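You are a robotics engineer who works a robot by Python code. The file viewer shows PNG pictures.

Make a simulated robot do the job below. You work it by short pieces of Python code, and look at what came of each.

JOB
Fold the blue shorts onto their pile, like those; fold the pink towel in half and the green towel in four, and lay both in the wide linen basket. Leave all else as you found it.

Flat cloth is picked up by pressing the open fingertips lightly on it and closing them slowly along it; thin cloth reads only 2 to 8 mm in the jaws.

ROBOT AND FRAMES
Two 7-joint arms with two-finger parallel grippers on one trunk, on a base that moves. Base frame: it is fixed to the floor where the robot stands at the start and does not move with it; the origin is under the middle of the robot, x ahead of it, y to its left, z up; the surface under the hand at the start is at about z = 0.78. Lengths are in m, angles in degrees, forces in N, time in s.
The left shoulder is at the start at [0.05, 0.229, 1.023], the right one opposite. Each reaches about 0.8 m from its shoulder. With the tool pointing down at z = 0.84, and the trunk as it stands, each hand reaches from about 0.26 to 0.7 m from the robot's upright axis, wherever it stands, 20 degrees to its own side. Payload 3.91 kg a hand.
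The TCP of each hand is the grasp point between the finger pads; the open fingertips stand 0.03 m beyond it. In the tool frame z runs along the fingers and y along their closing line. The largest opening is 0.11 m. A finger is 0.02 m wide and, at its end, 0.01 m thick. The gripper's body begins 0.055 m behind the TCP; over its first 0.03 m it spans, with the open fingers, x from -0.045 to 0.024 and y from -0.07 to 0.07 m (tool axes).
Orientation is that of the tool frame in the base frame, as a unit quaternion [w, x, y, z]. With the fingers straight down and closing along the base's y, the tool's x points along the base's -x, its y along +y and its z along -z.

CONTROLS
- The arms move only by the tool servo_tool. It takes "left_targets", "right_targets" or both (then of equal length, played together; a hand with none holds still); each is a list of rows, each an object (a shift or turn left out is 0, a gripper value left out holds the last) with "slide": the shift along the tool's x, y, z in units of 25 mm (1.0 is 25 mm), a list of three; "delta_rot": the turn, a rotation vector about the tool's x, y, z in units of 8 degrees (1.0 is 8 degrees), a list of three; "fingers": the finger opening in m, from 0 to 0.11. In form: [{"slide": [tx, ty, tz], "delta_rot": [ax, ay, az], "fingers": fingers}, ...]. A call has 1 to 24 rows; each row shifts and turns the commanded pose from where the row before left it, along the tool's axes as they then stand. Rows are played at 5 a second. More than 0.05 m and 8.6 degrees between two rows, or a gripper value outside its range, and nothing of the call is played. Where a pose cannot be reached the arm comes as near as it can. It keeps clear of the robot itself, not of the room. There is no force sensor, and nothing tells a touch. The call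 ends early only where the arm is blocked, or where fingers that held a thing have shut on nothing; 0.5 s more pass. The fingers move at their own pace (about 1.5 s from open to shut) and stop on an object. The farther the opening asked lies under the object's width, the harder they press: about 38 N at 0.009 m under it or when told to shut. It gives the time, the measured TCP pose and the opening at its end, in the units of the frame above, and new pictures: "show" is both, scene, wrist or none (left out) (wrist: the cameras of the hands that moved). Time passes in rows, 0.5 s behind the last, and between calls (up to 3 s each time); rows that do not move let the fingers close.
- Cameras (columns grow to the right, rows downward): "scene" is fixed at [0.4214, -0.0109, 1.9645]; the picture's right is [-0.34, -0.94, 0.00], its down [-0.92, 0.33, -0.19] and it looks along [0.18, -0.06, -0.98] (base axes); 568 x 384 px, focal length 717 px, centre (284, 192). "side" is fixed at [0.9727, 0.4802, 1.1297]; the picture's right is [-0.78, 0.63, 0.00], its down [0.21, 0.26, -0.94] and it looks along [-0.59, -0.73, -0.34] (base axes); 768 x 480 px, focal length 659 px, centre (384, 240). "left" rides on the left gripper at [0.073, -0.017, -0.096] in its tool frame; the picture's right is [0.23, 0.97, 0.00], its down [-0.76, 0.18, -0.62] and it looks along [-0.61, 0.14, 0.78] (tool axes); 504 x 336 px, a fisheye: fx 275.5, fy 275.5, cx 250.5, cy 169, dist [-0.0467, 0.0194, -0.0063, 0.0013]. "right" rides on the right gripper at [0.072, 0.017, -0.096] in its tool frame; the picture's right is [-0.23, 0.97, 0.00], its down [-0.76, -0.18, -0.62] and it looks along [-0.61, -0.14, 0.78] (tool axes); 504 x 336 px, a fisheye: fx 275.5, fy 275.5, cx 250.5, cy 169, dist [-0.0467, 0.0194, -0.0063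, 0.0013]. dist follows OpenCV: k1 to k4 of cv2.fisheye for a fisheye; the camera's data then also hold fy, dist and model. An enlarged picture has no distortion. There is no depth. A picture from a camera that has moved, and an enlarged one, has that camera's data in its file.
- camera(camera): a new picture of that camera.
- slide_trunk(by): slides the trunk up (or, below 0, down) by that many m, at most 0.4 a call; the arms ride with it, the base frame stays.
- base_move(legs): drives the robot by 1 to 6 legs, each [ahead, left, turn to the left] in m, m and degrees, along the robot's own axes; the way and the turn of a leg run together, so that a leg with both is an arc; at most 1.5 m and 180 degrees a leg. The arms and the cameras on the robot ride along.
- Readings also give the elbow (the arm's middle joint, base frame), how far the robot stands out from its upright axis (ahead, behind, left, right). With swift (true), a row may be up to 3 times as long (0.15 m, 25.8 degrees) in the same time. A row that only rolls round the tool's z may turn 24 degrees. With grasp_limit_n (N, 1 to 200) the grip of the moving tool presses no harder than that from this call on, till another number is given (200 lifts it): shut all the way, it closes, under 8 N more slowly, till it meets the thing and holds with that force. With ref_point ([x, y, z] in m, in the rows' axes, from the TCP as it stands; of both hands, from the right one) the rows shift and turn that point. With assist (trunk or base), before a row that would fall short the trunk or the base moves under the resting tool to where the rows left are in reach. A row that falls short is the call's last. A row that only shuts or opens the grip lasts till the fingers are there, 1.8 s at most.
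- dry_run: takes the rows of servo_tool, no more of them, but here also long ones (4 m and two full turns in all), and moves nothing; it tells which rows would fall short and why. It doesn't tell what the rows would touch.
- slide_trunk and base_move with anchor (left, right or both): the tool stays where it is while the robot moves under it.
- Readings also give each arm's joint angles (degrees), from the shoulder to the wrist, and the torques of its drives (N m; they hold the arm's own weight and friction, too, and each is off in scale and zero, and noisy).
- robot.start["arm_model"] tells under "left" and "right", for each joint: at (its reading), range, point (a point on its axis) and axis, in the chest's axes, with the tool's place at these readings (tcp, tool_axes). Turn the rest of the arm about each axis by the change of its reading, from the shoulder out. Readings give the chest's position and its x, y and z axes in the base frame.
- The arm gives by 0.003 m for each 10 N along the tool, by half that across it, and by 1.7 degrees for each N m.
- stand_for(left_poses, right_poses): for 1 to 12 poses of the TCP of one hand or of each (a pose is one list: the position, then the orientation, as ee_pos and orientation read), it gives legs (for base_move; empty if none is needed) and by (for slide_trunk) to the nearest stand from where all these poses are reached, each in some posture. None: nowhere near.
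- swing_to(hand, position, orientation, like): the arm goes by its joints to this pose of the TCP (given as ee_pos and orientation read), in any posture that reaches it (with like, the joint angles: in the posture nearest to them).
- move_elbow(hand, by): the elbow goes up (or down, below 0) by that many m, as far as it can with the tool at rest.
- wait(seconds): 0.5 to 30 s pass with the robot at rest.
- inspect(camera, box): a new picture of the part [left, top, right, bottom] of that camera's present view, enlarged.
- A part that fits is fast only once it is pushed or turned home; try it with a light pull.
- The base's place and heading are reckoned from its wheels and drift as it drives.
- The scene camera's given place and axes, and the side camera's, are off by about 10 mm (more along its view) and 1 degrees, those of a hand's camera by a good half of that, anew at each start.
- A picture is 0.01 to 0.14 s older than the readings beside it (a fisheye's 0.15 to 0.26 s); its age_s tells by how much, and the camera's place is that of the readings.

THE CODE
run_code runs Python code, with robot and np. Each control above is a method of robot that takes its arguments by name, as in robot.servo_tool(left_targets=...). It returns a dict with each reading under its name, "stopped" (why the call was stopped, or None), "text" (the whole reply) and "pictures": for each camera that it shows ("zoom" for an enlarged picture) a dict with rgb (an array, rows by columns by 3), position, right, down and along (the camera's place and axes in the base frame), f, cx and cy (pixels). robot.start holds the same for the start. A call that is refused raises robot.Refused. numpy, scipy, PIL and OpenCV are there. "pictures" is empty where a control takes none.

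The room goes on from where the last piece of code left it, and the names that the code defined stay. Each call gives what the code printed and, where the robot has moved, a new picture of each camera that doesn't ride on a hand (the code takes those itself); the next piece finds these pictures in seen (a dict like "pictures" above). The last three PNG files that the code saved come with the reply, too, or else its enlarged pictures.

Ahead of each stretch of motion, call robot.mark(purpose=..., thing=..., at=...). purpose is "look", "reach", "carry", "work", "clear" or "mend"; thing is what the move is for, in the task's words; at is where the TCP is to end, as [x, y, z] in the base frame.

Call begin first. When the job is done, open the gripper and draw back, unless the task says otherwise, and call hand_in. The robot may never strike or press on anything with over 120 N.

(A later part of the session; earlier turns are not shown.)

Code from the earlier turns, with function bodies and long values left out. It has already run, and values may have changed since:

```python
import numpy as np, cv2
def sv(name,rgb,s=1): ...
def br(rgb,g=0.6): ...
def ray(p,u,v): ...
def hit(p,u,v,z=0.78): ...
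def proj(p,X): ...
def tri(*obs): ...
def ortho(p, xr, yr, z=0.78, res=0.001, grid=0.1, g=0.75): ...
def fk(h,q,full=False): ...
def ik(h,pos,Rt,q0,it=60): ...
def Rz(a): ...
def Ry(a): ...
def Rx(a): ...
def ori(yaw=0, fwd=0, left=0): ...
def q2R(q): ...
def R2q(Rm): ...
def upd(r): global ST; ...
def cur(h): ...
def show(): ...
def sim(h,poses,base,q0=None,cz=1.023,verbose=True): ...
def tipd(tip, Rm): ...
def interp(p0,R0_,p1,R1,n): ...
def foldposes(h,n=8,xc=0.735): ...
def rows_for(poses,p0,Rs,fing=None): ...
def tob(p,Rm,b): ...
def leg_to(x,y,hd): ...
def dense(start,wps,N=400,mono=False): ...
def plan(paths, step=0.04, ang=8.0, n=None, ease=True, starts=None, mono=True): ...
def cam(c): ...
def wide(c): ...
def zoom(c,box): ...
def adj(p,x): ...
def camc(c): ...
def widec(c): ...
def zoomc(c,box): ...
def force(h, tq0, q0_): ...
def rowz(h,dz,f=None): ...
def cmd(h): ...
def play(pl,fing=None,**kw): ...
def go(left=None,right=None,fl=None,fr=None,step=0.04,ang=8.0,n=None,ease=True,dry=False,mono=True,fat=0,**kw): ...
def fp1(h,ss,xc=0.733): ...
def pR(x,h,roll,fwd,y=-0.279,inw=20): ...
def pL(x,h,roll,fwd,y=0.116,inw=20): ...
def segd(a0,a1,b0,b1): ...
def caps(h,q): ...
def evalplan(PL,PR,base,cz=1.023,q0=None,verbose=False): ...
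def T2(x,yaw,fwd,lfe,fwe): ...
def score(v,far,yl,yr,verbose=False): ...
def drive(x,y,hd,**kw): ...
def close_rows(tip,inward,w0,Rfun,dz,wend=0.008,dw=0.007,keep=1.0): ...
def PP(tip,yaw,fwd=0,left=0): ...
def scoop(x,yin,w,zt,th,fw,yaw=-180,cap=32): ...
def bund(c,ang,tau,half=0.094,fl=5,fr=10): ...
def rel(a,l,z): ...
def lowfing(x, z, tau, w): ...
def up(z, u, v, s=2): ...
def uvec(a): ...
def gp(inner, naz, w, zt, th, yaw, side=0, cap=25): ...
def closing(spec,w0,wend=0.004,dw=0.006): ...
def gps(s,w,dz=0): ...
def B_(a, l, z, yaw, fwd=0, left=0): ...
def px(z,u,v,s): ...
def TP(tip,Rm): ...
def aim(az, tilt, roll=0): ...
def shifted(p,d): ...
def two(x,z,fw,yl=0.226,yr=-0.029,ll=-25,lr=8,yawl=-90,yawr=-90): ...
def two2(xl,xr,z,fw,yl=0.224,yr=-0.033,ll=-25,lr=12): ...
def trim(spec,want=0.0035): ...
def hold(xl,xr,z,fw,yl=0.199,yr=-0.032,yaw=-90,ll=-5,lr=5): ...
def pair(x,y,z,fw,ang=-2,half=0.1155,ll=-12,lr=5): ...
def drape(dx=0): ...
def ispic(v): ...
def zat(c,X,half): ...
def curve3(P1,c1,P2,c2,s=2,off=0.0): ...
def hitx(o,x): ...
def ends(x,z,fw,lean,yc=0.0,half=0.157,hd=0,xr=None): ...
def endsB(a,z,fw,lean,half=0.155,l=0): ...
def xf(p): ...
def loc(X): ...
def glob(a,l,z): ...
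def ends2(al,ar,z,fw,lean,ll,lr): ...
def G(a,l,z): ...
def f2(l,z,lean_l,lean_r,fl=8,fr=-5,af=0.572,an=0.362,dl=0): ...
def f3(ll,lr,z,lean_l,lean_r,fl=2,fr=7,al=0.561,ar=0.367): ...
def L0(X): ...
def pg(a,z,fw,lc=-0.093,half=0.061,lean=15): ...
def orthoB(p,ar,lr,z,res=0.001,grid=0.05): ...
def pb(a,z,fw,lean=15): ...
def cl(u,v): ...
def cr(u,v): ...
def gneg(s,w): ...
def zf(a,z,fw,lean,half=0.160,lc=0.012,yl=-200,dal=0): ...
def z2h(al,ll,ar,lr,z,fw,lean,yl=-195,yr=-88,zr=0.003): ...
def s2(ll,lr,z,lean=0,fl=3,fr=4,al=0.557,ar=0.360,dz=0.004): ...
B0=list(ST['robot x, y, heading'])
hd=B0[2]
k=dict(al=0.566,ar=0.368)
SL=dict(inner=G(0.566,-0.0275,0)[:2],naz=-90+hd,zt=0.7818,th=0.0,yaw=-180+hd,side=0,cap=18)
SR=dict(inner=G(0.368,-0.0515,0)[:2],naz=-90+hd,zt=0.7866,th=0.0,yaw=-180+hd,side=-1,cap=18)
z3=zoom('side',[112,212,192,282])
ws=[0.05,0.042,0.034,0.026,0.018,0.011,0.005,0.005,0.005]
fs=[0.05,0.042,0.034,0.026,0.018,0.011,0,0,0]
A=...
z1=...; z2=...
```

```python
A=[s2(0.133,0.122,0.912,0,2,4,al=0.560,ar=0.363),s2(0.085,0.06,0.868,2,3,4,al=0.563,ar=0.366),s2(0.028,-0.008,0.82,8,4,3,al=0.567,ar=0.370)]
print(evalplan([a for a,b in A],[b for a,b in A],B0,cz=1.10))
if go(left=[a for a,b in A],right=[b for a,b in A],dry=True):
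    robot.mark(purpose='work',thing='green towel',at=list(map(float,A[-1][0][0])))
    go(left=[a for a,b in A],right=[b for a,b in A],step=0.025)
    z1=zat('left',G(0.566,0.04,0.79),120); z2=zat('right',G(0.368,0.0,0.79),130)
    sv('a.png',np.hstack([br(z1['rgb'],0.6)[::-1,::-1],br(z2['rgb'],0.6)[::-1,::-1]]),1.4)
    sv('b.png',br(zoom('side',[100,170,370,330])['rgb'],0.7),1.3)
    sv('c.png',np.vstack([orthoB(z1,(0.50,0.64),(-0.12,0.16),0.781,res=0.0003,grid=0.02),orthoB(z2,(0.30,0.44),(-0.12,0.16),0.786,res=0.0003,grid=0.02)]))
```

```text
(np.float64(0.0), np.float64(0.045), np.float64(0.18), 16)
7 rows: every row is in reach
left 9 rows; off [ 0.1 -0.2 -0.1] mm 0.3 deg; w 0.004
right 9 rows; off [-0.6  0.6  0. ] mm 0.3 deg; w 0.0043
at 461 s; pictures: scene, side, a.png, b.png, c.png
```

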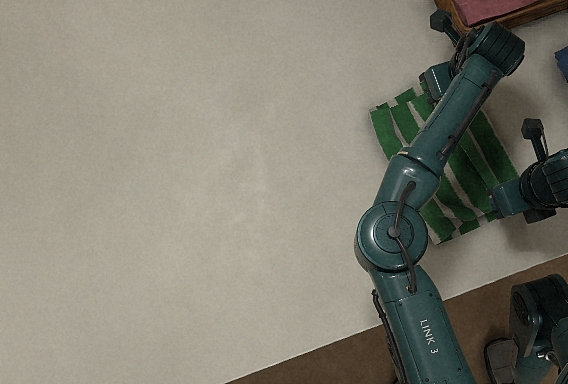

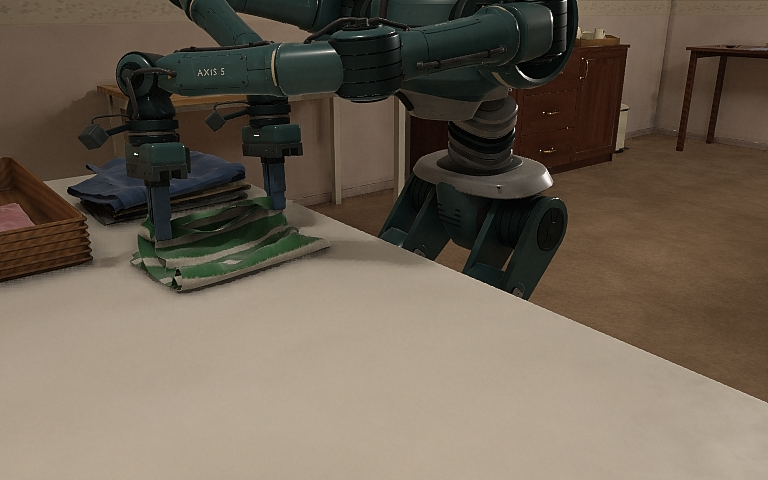

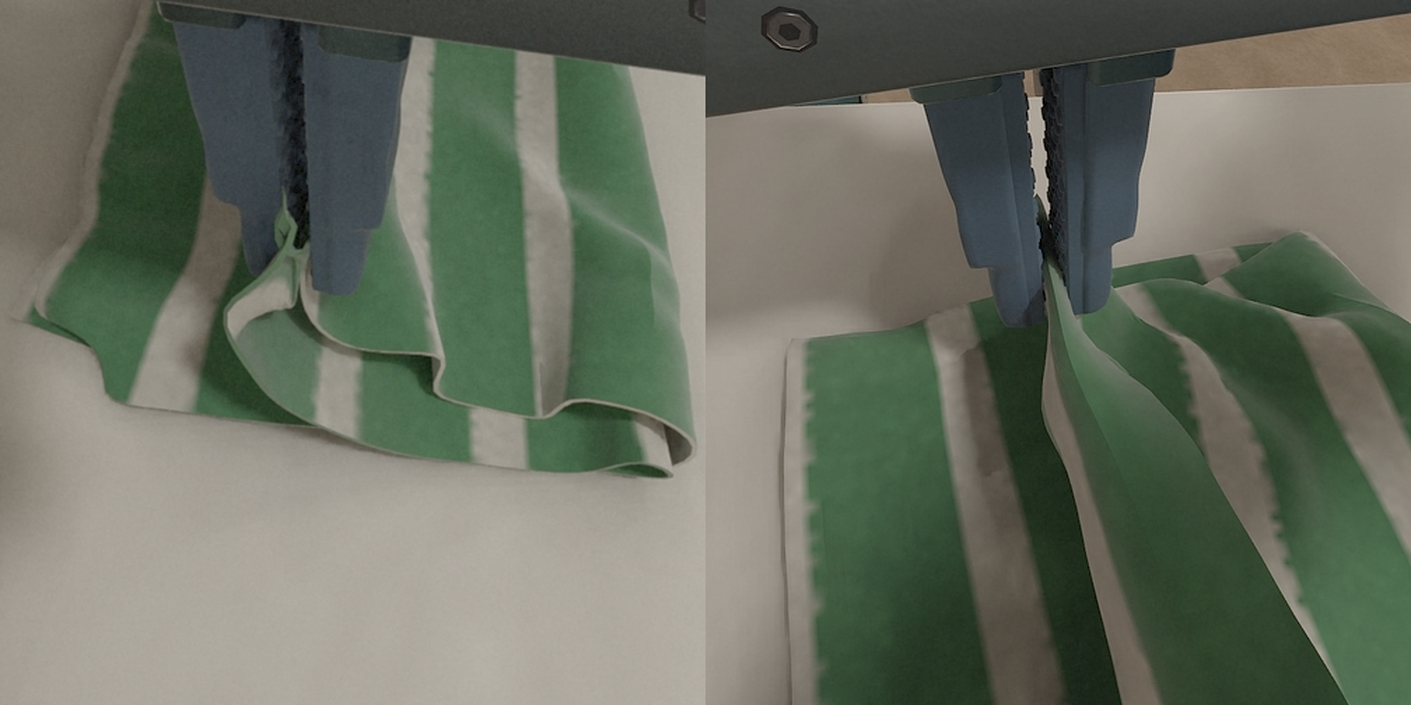

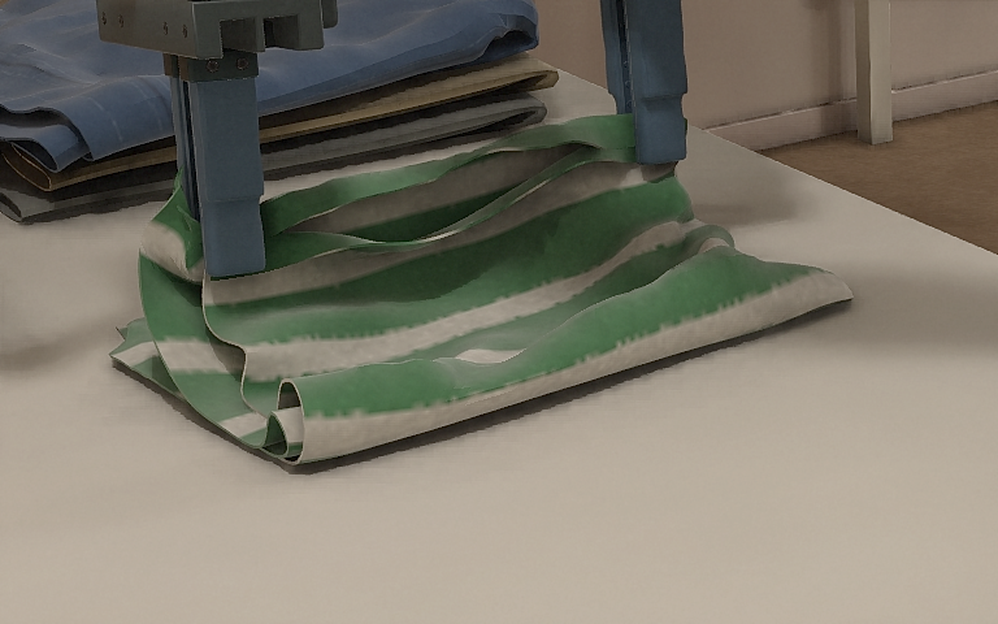

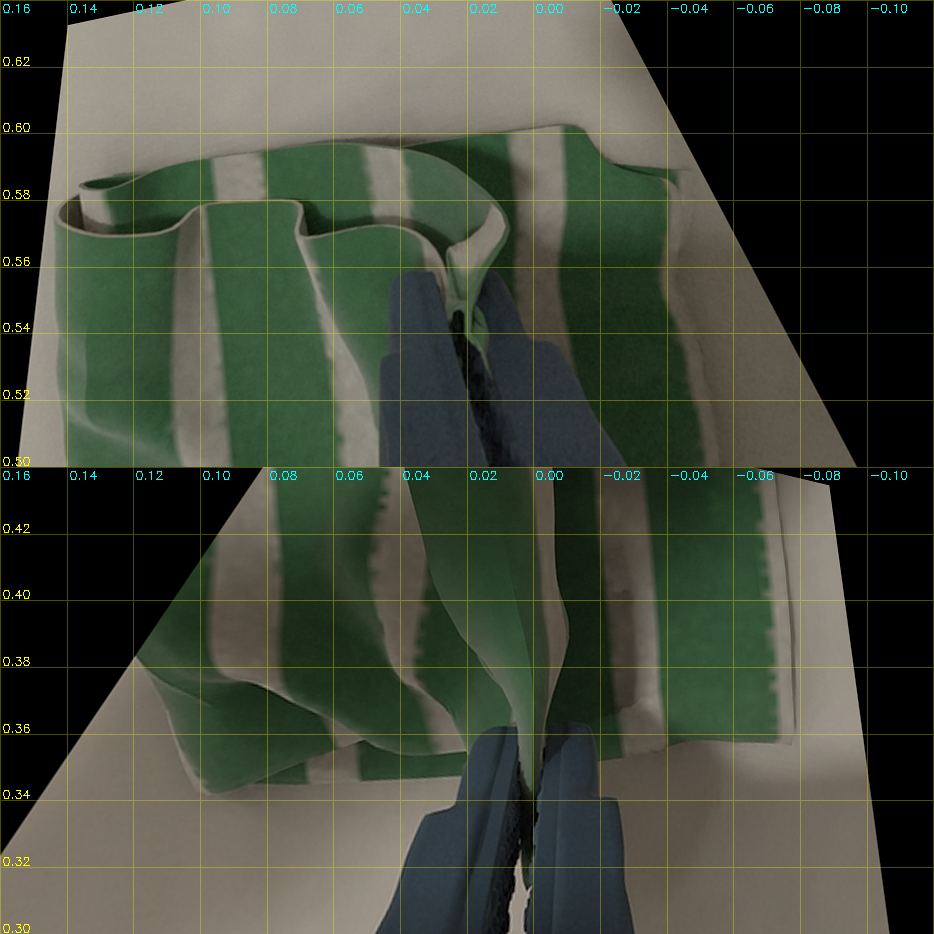

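```python
for ln,fw in((18,8),(14,8),(10,6)):
    A=[s2(-0.012,-0.047,0.7955,ln,fw,3,al=0.570,ar=0.373)]
    print(ln,evalplan([a for a,b in A],[b for a,b in A],B0,cz=1.10))
    ok=go(left=[a for a,b in A],right=[b for a,b in A],dry=True)
    if ok and evalplan([a for a,b in A],[b for a,b in A],B0,cz=1.10)[3]>=5: break
A=[(A[0][0],s2(-0.012,-0.047,0.7955,20,fw,3,al=0.570,ar=0.373)[1])]
if go(left=[a for a,b in A],right=[b for a,b in A],dry=True):
    go(left=[a for a,b in A],right=[b for a,b in A],step=0.018); show()
    z1=zat('left',G(0.566,0.01,0.79),120); z2=zat('right',G(0.368,-0.03,0.79),130)
    sv('a.png',np.hstack([br(z1['rgb'],0.6)[::-1,::-1],br(z2['rgb'],0.6)[::-1,::-1]]),1.4)
    sv('b.png',br(zoom('side',[100,170,370,330])['rgb'],0.7),1.3)
```

```text
18 (np.float64(0.0), np.float64(0.033), np.float64(0.19), 11)
3 rows: every row is in reach
4 rows: every row is in reach
left 5 rows; off [ 0.1 -0.3 -0.6] mm 0.1 deg; w 0.004
right 5 rows; off [0.2 0.7 0.1] mm 0.3 deg; w 0.0043
left [ 0.6239 -0.4584  0.8231] z [ 0.16  0.3  -0.94] x [ 0.99 -0.09  0.14] w 0.004 q [81.1, -12.7, -95.9, 39.1, 70.2, -90.5, -126.3] tq [13.62, -0.54, 3.36, 0.22, -0.26, -0.2, 0.11]
right [ 0.4276 -0.4797  0.8278] z [ 0.08  0.33 -0.94] x [ 1.   -0.08  0.05] w 0.0043 q [99.7, 34.2, -119.6, 119.2, -96.2, 45.1, 85.0] tq [12.91, -1.09, 7.15, -0.2, -0.03, -0.2, 0.1]
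base [0.0608, -0.397, -4.0] chest [0.06, -0.3972, 1.099] out [0.65, 0.3, 0.3, 0.46] t 462.3 stopped None
at 462 s; pictures: scene, side, a.png, b.png
```

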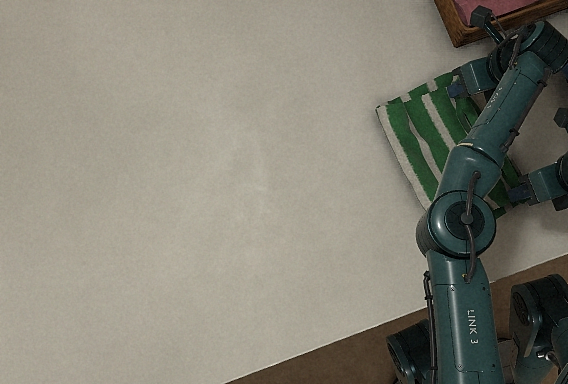

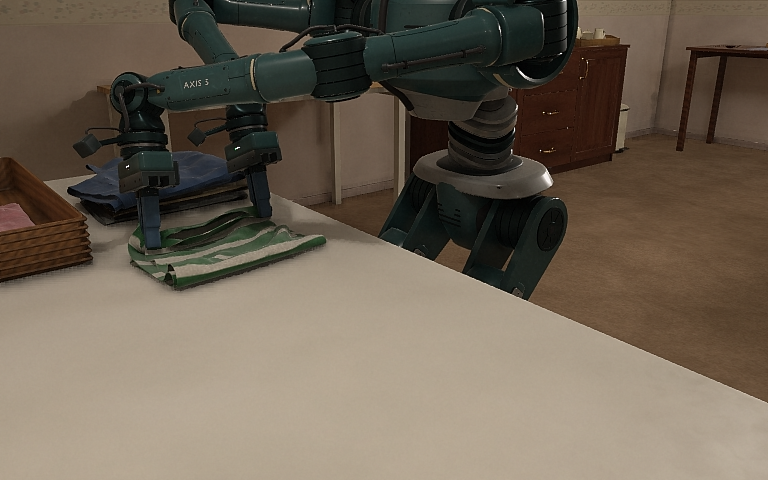

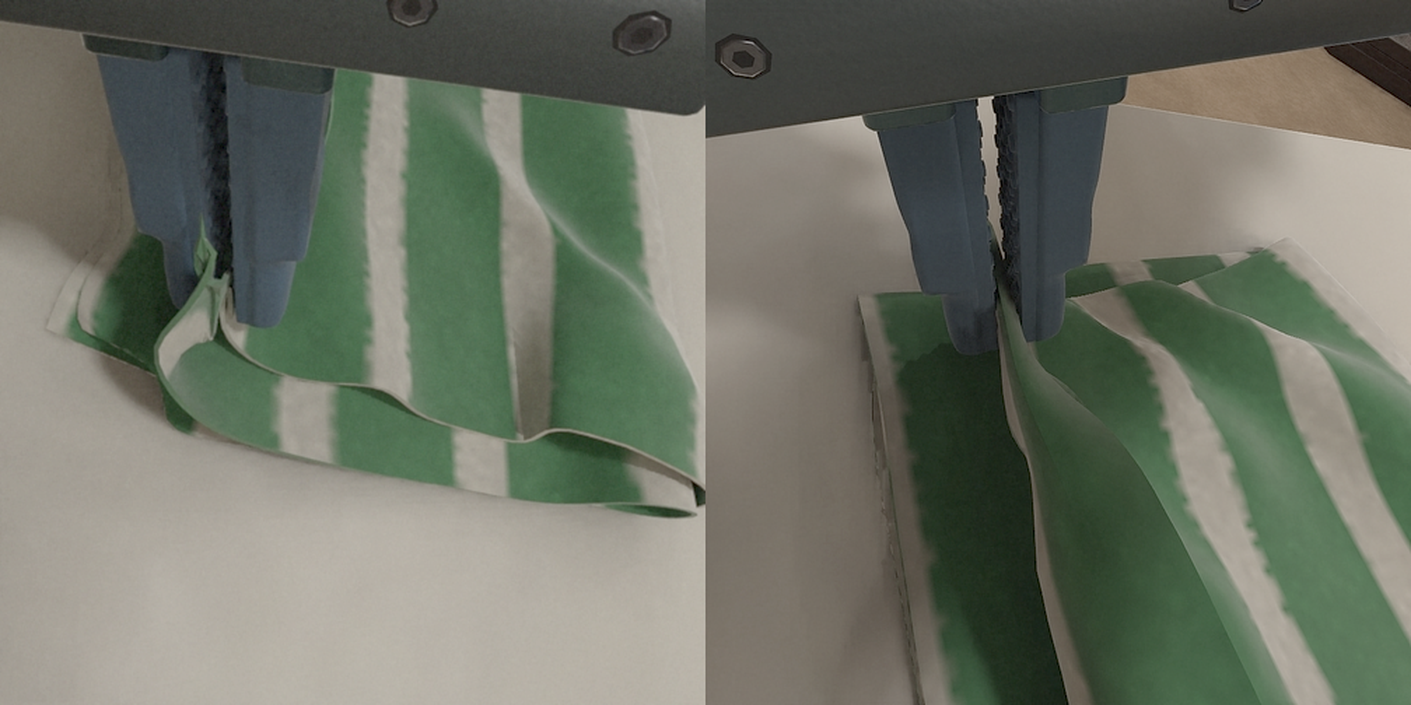

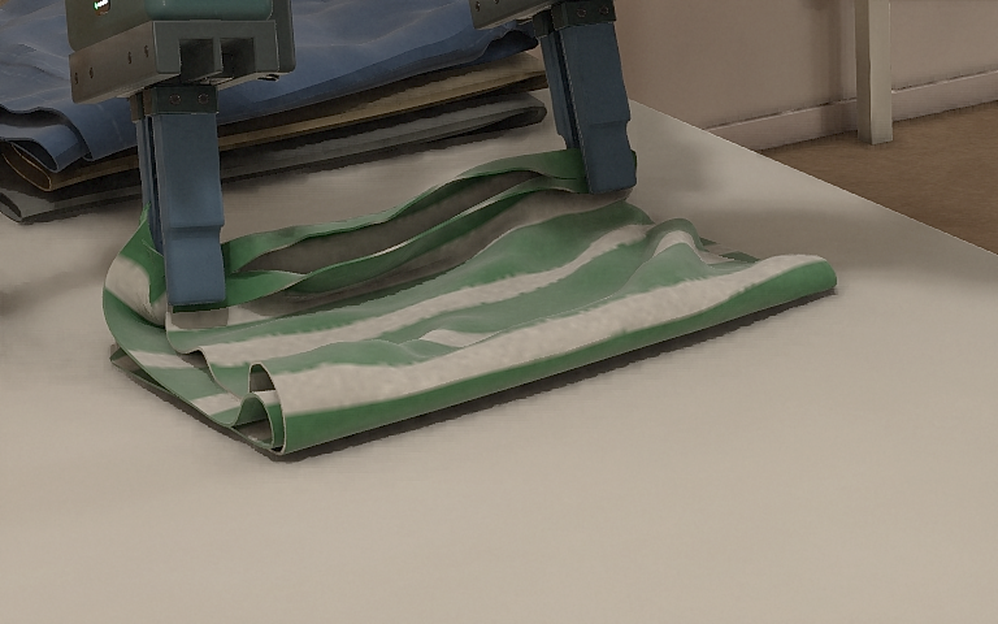

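```python
robot.mark(purpose='clear',thing='green towel',at=list(map(float,G(0.57,-0.06,0.83))))
a0=(cmd('left'),cmd('right'))
def s3(ll,lr,z,lnl,lnr,fl=8): return s2(ll,lr,z,lnl,fl,3,al=0.570,ar=0.373)[0],s2(ll,lr,z,lnr,fl,3,al=0.570,ar=0.373)[1]
A=[s3(-0.014,-0.049,0.797,18,20),s3(-0.018,-0.053,0.798,16,18),s3(-0.029,-0.064,0.797,12,14),s3(-0.042,-0.077,0.796,8,10),s3(-0.054,-0.089,0.795,4,6),s3(-0.060,-0.095,0.795,2,4)]
pl={'left':[a for a,b in A],'right':[b for a,b in A]}
t=robot.dry_run(**{h+'_targets':rows_for(pl[h],*cmd(h)) for h in pl})['text']; print(t,evalplan(pl['left'],pl['right'],B0,cz=1.10))
if 'every row' in t:
    fs=[0.024,0.028,0.03,0.03,0.03,0.03]
    play(pl,{'left':fs,'right':fs})
    z1=zat('left',G(0.566,-0.03,0.79),120); z2=zat('right',G(0.368,-0.06,0.79),130)
    sv('a.png',np.hstack([br(z1['rgb'],0.6)[::-1,::-1],br(z2['rgb'],0.6)[::-1,::-1]]),1.4)
    sv('b.png',br(zoom('side',[100,170,370,330])['rgb'],0.7),1.3)
```

```text
every row is in reach (np.float64(0.0), np.float64(0.035), np.float64(0.189), 10)
left 6 rows; off [ 0.6 -0.   0.4] mm 0.2 deg; w 0.0302
right 6 rows; off [-0.2  0.4  0.6] mm 0.3 deg; w 0.03
at 464 s; pictures: scene, side, a.png, b.png
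```

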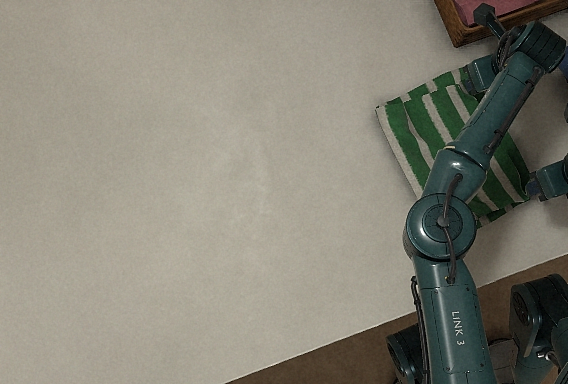

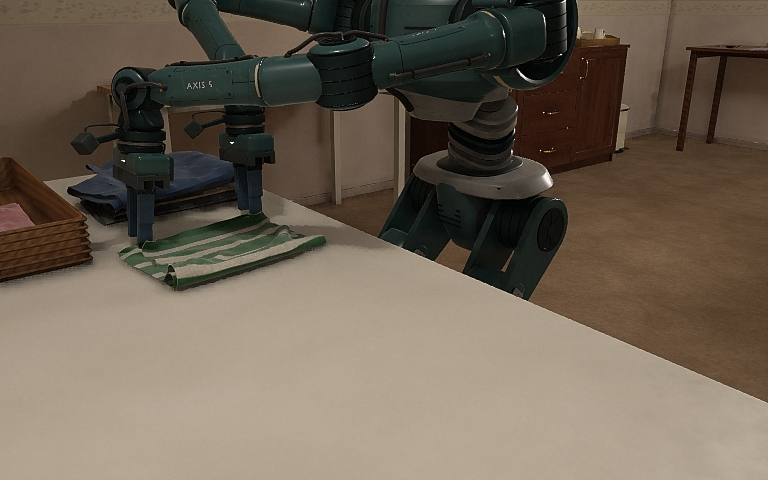

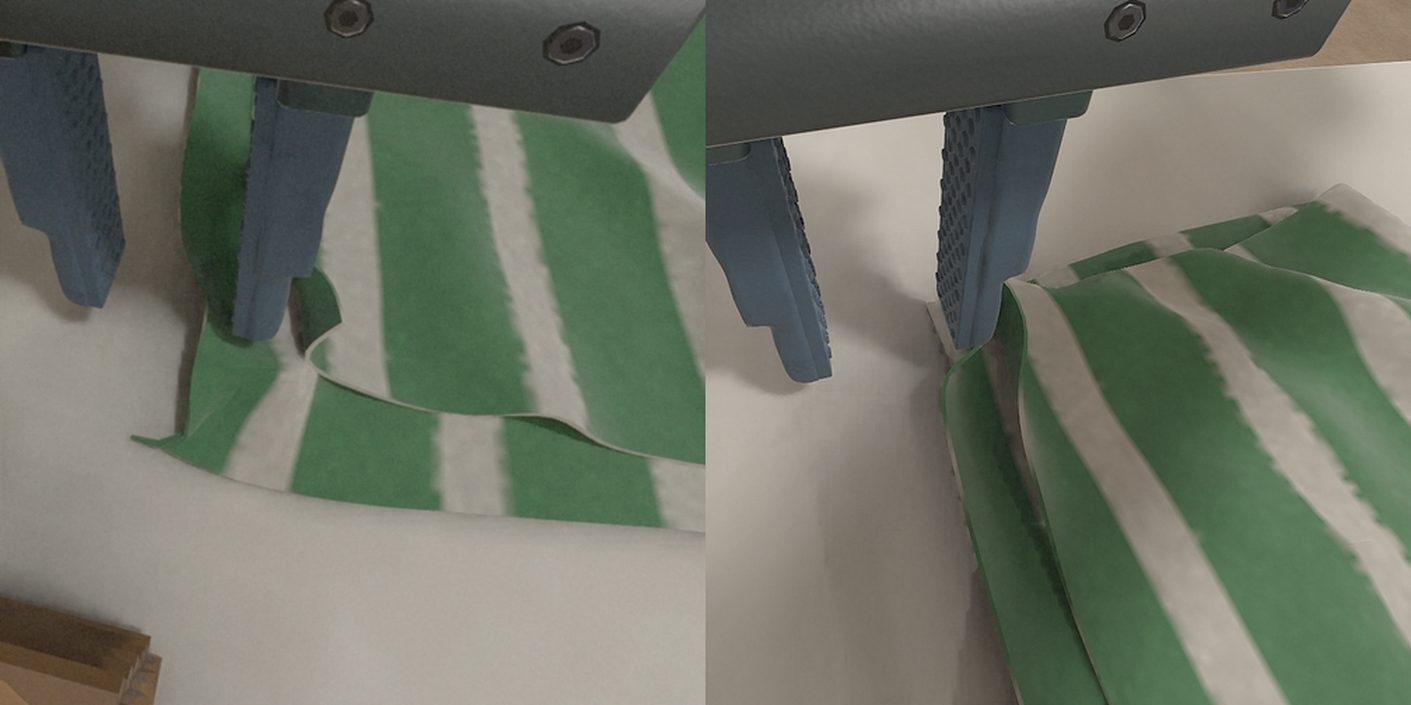

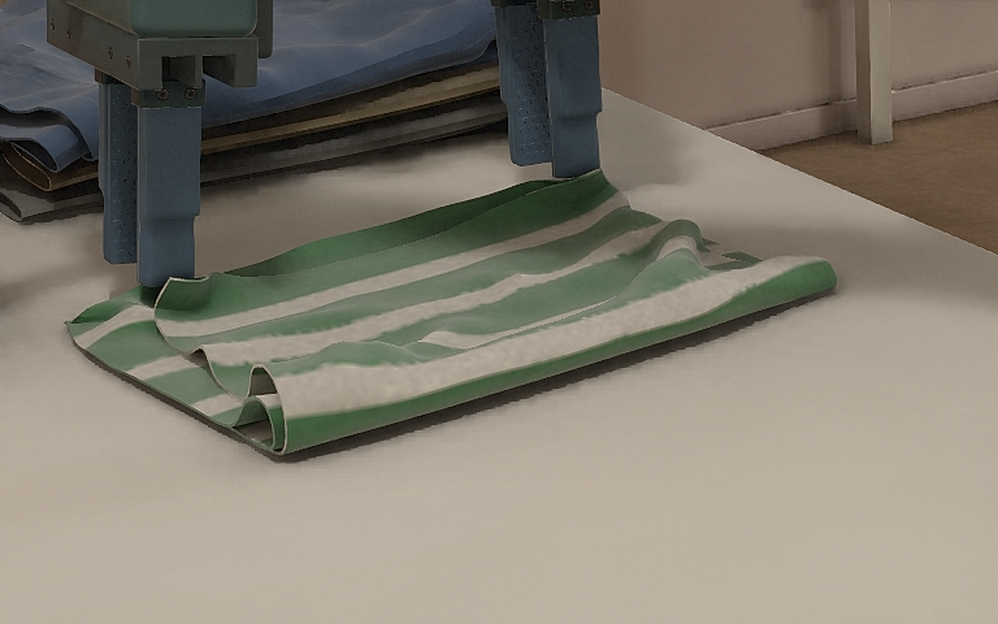

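```python
SL=dict(inner=G(0.567,-0.011,0)[:2],naz=-90+hd+4,zt=0.7742,th=0.004,yaw=-180+hd+4,side=0,cap=14)
SR=dict(inner=G(0.378,-0.044,0)[:2],naz=-90+hd+4,zt=0.7790,th=0.004,yaw=-180+hd+4,side=-1,cap=14)
WL=[(cmd('left')[0]+[0,0,0.022],cmd('left')[1]),gps(SL,0.056,0.048)]; WR=[(cmd('right')[0]+[0,0,0.022],cmd('right')[1]),gps(SR,0.052,0.048)]
print(evalplan(WL,WR,B0,cz=1.10))
if go(left=WL,right=WR,dry=True):
    robot.mark(purpose='reach',thing='green towel',at=list(map(float,gps(SL,0.056)[0])))
    go(left=WL,right=WR,fl=0.056,fr=0.052,fat=0.4,step=0.018)
    z1=zat('left',G(0.566,-0.02,0.785),110); z2=zat('right',G(0.378,-0.05,0.785),120)
    sv('a.png',np.hstack([br(z1['rgb'],0.6)[::-1,::-1],br(z2['rgb'],0.6)[::-1,::-1]]),1.4)
    sv('c.png',np.vstack([orthoB(z1,(0.50,0.64),(-0.12,0.10),0.783,res=0.0003,grid=0.02),orthoB(z2,(0.32,0.44),(-0.12,0.10),0.788,res=0.0003,grid=0.02)]))
    sv('b.png',br(zoom('side',[100,170,370,330])['rgb'],0.7),1.3)
```

```text
(np.float64(0.0), np.float64(0.038), np.float64(0.195), 12)
4 rows: every row is in reach
left 5 rows; off [-0.3 -0.2 -0.5] mm 0.2 deg; w 0.0563
right 5 rows; off [0.1 0.8 0.2] mm 0.3 deg; w 0.052
at 466 s; pictures: scene, side, a.png, c.png, b.png
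```

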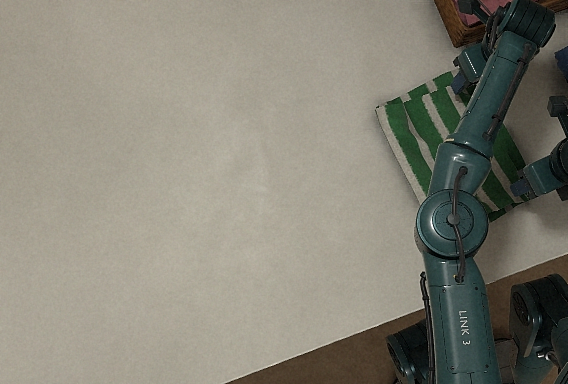

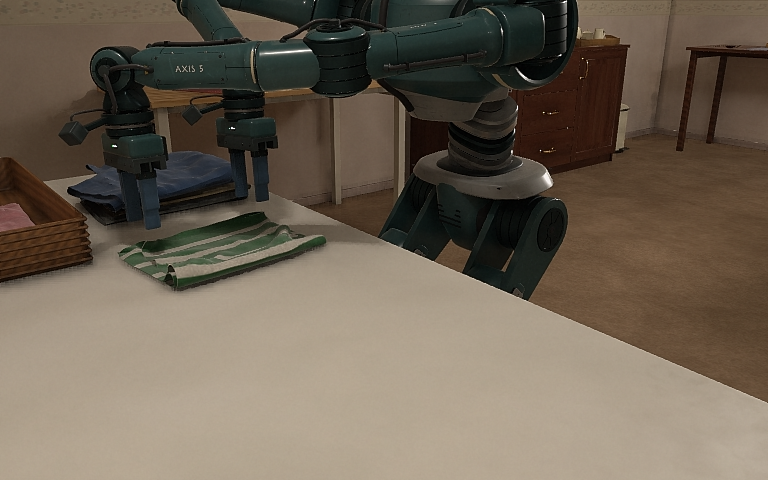

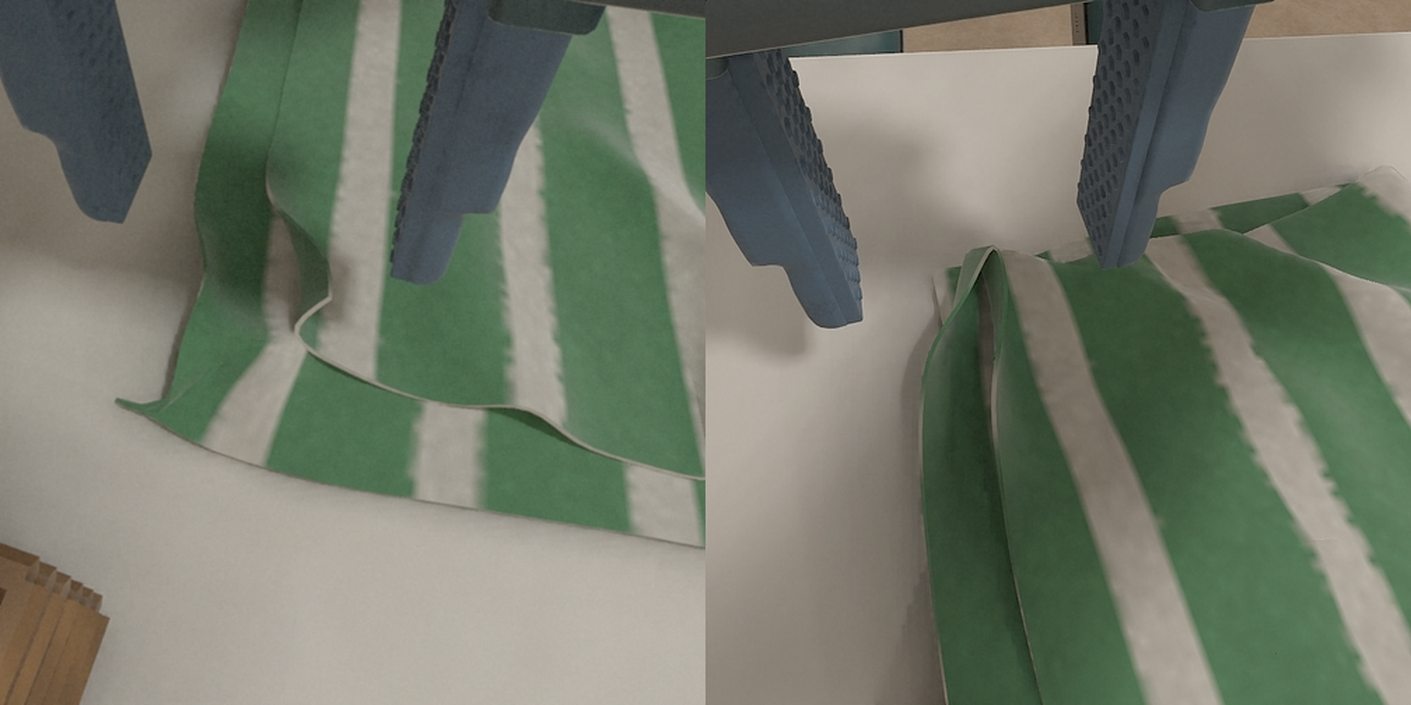

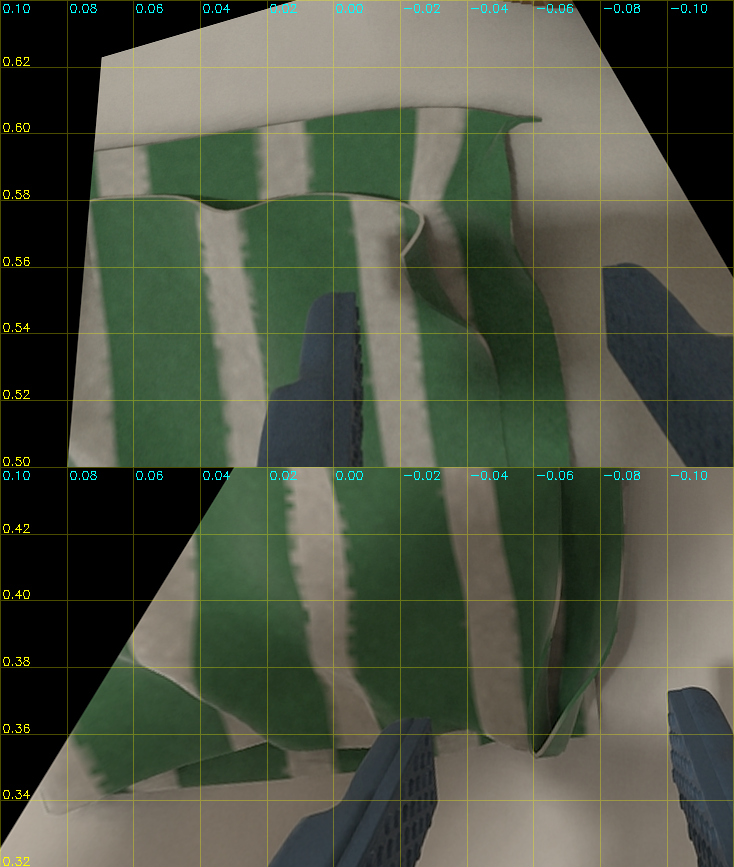

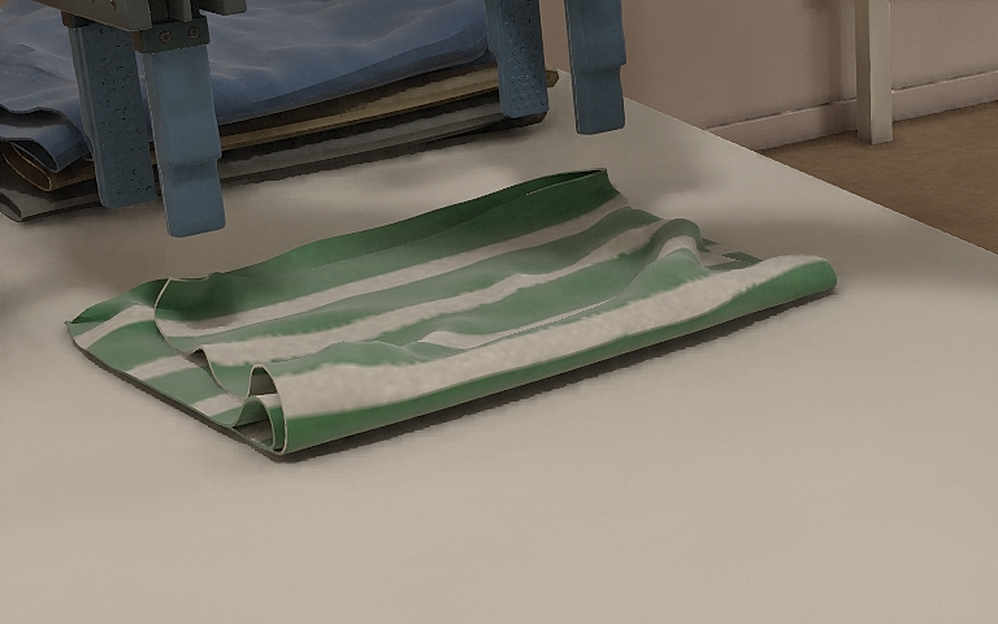

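```python
SL.update(inner=G(0.567,-0.009,0)[:2],th=0.003,zt=0.7752); SR.update(inner=G(0.378,-0.045,0)[:2],th=0.003,zt=0.7800)
WL=[gps(SL,0.060,0.015),gps(SL,0.060)]; WR=[gps(SR,0.054,0.015),gps(SR,0.054)]
if go(left=WL,right=WR,dry=True):
    go(left=WL,right=WR,fl=0.060,fr=0.054,step=0.018)
    trim({'left':SL,'right':SR},0.0045)
    z1=zat('left',G(0.567,-0.035,0.785),110); z2=zat('right',G(0.378,-0.07,0.785),110)
    sv('a.png',np.hstack([br(z1['rgb'],0.6)[::-1,::-1],br(z2['rgb'],0.6)[::-1,::-1]]),1.5)
    sv('b.png',br(zoom('side',[100,190,300,310])['rgb'],0.7),1.3)
```

```text
3 rows: every row is in reach
left 5 rows; off [0.5 0.2 3.2] mm 0.5 deg; w 0.0605
right 5 rows; off [-0.2  0.3  3.4] mm 0.3 deg; w 0.055
left pressed 0.0032 zt 0.7739
right pressed 0.0034 zt 0.7789
at 467 s; pictures: scene, side, a.png, b.png
```

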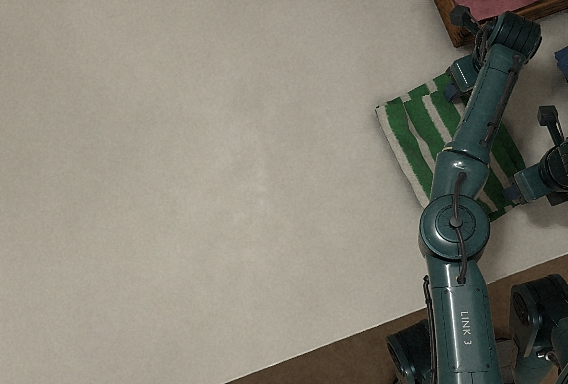

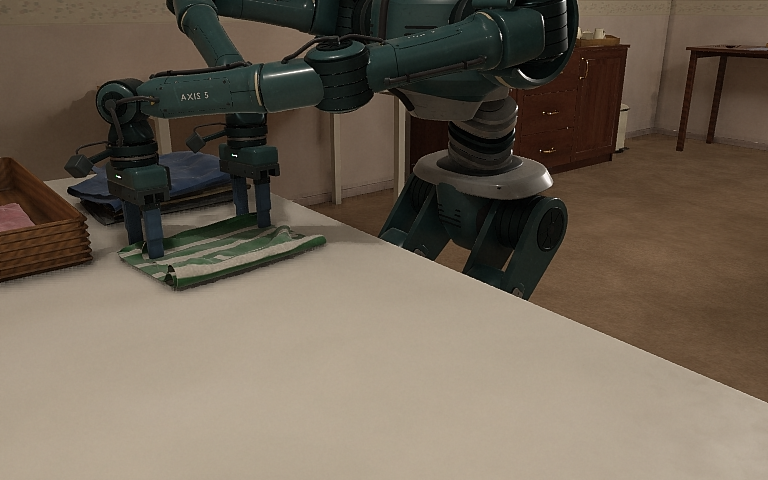

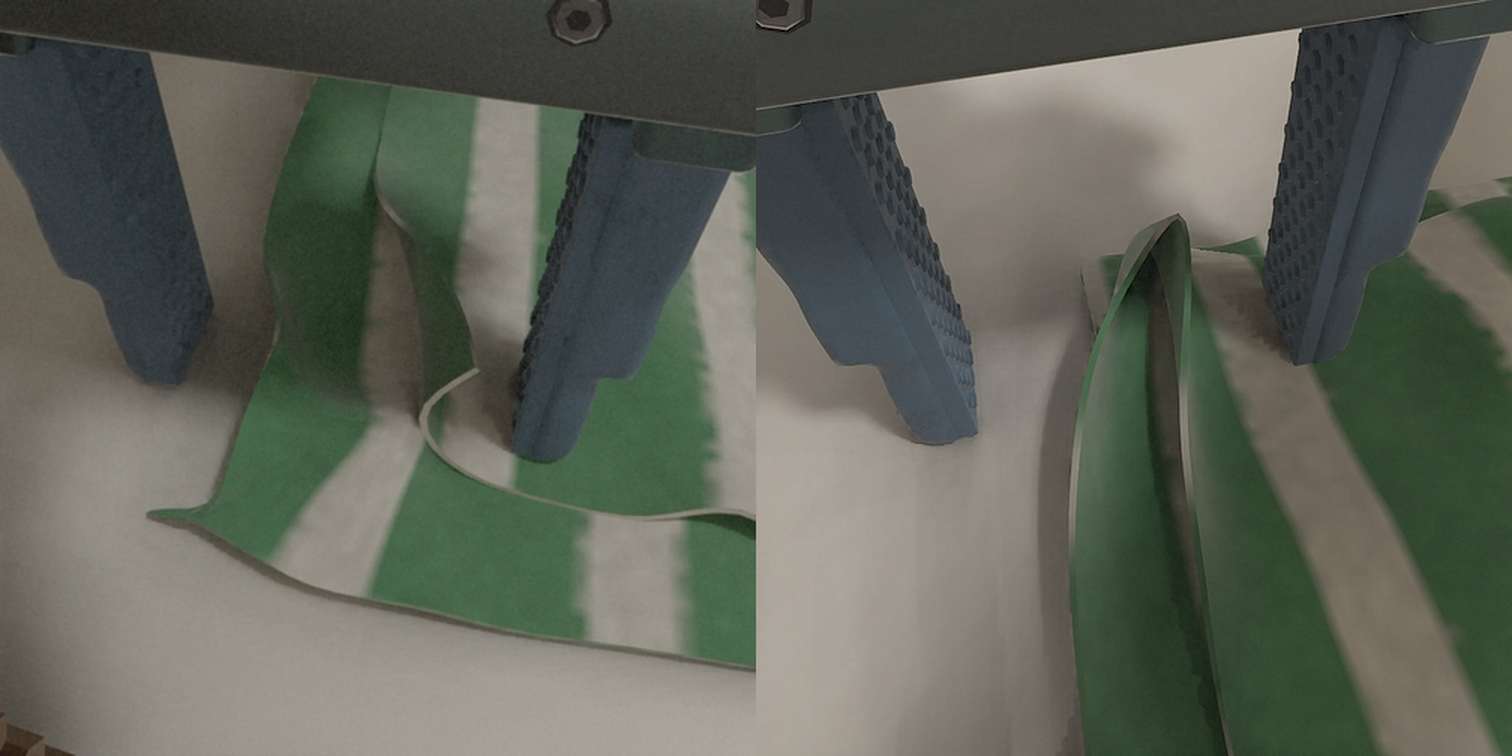

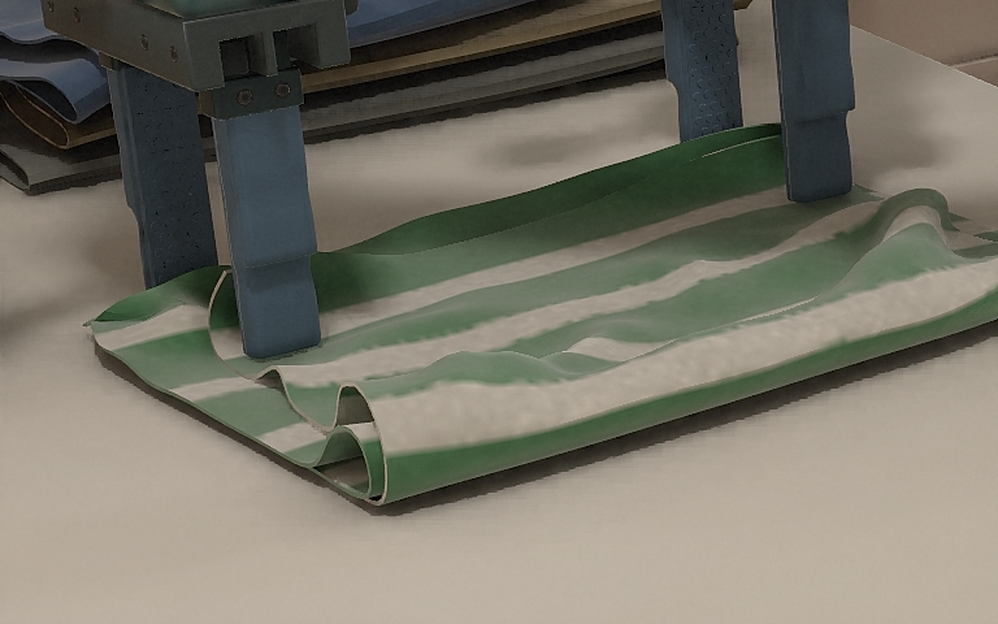

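```python
SL['th']=0.0026; SR['th']=0.0026; SL['zt']=0.7741; SR['zt']=0.7791
wl=list(np.linspace(0.057,0.012,9))+[0,0,0]; wr=list(np.linspace(0.051,0.012,9))+[0,0,0]
robot.mark(purpose='reach',thing='green towel',at=list(map(float,gps(SL,0.007)[0])))
play({'left':[gps(SL,max(w,0.007)) for w in wl],'right':[gps(SR,max(w,0.007)) for w in wr]},{'left':wl,'right':wr})
z1=zat('left',G(0.567,-0.015,0.79),85); z2=zat('right',G(0.378,-0.05,0.79),85)
sv('a.png',np.hstack([br(z1['rgb'],0.6)[::-1,::-1],br(z2['rgb'],0.6)[::-1,::-1]]),1.5)
sv('b.png',br(zoom('side',[100,190,340,320])['rgb'],0.7),1.3)
```

```text
left 12 rows; off [ 0.  -2.3  4.9] mm 0.5 deg; w 0.0077
right 12 rows; off [-0.2  0.4  4.6] mm 0.3 deg; w 0.0047
at 470 s; pictures: scene, side, a.png, b.png
```

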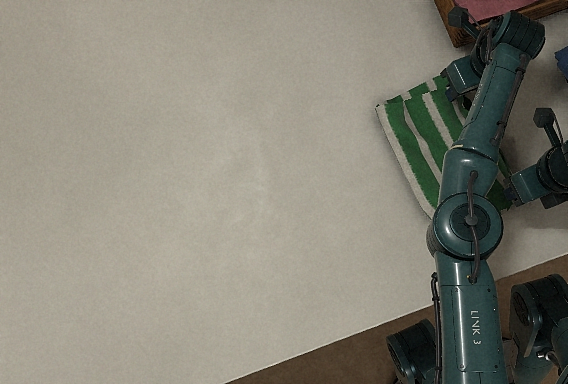

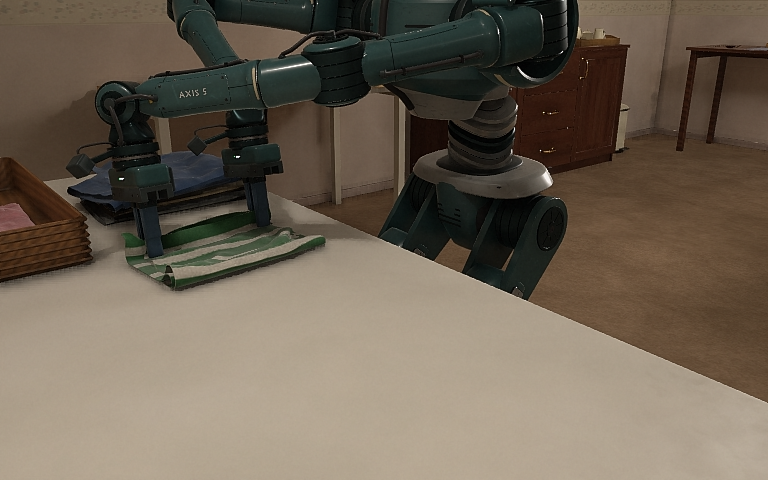

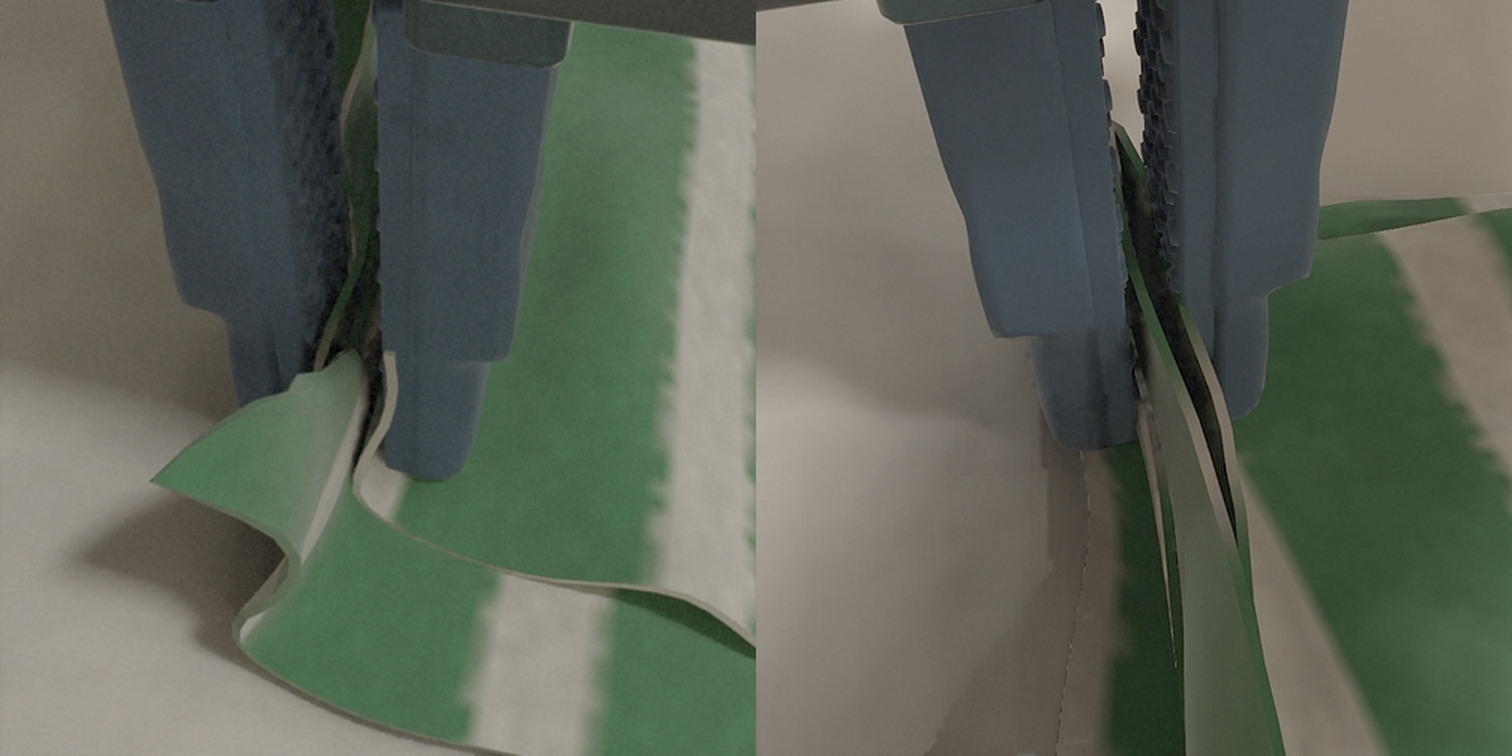

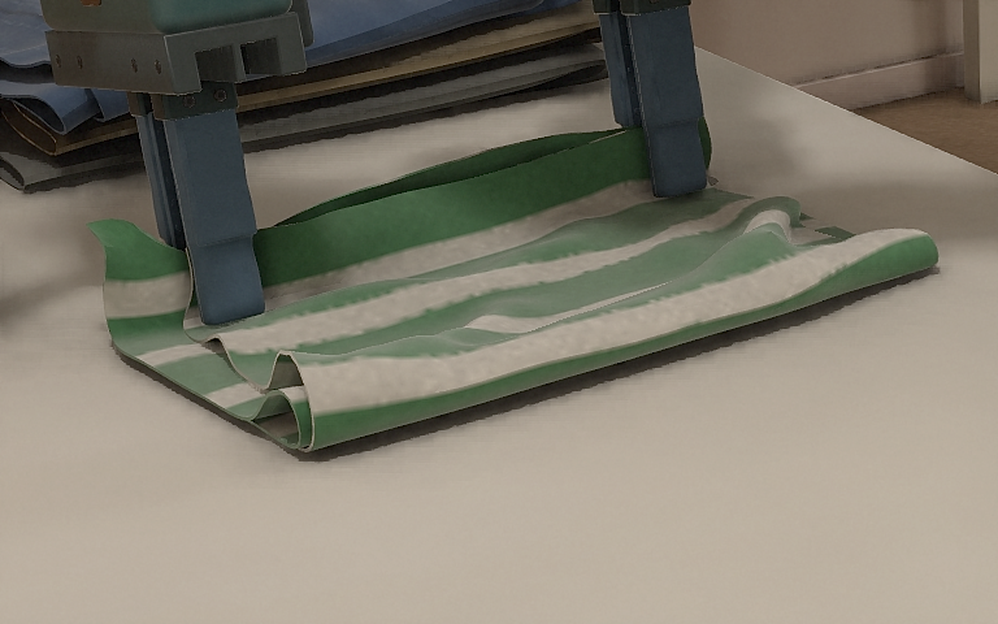

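```python
z2=zat('right',G(0.385,-0.055,0.788),48); z1=zat('left',G(0.572,-0.018,0.79),45)
sv('a.png',br(z2['rgb'],0.45)[::-1,::-1],2); sv('b.png',br(z1['rgb'],0.45)[::-1,::-1],2)
sv('c.png',br(xf(zoom('scene',[440,120,560,230]))['rgb'],0.55),1.6)
```

```text
at 470 s; pictures: a.png, b.png, c.png
```

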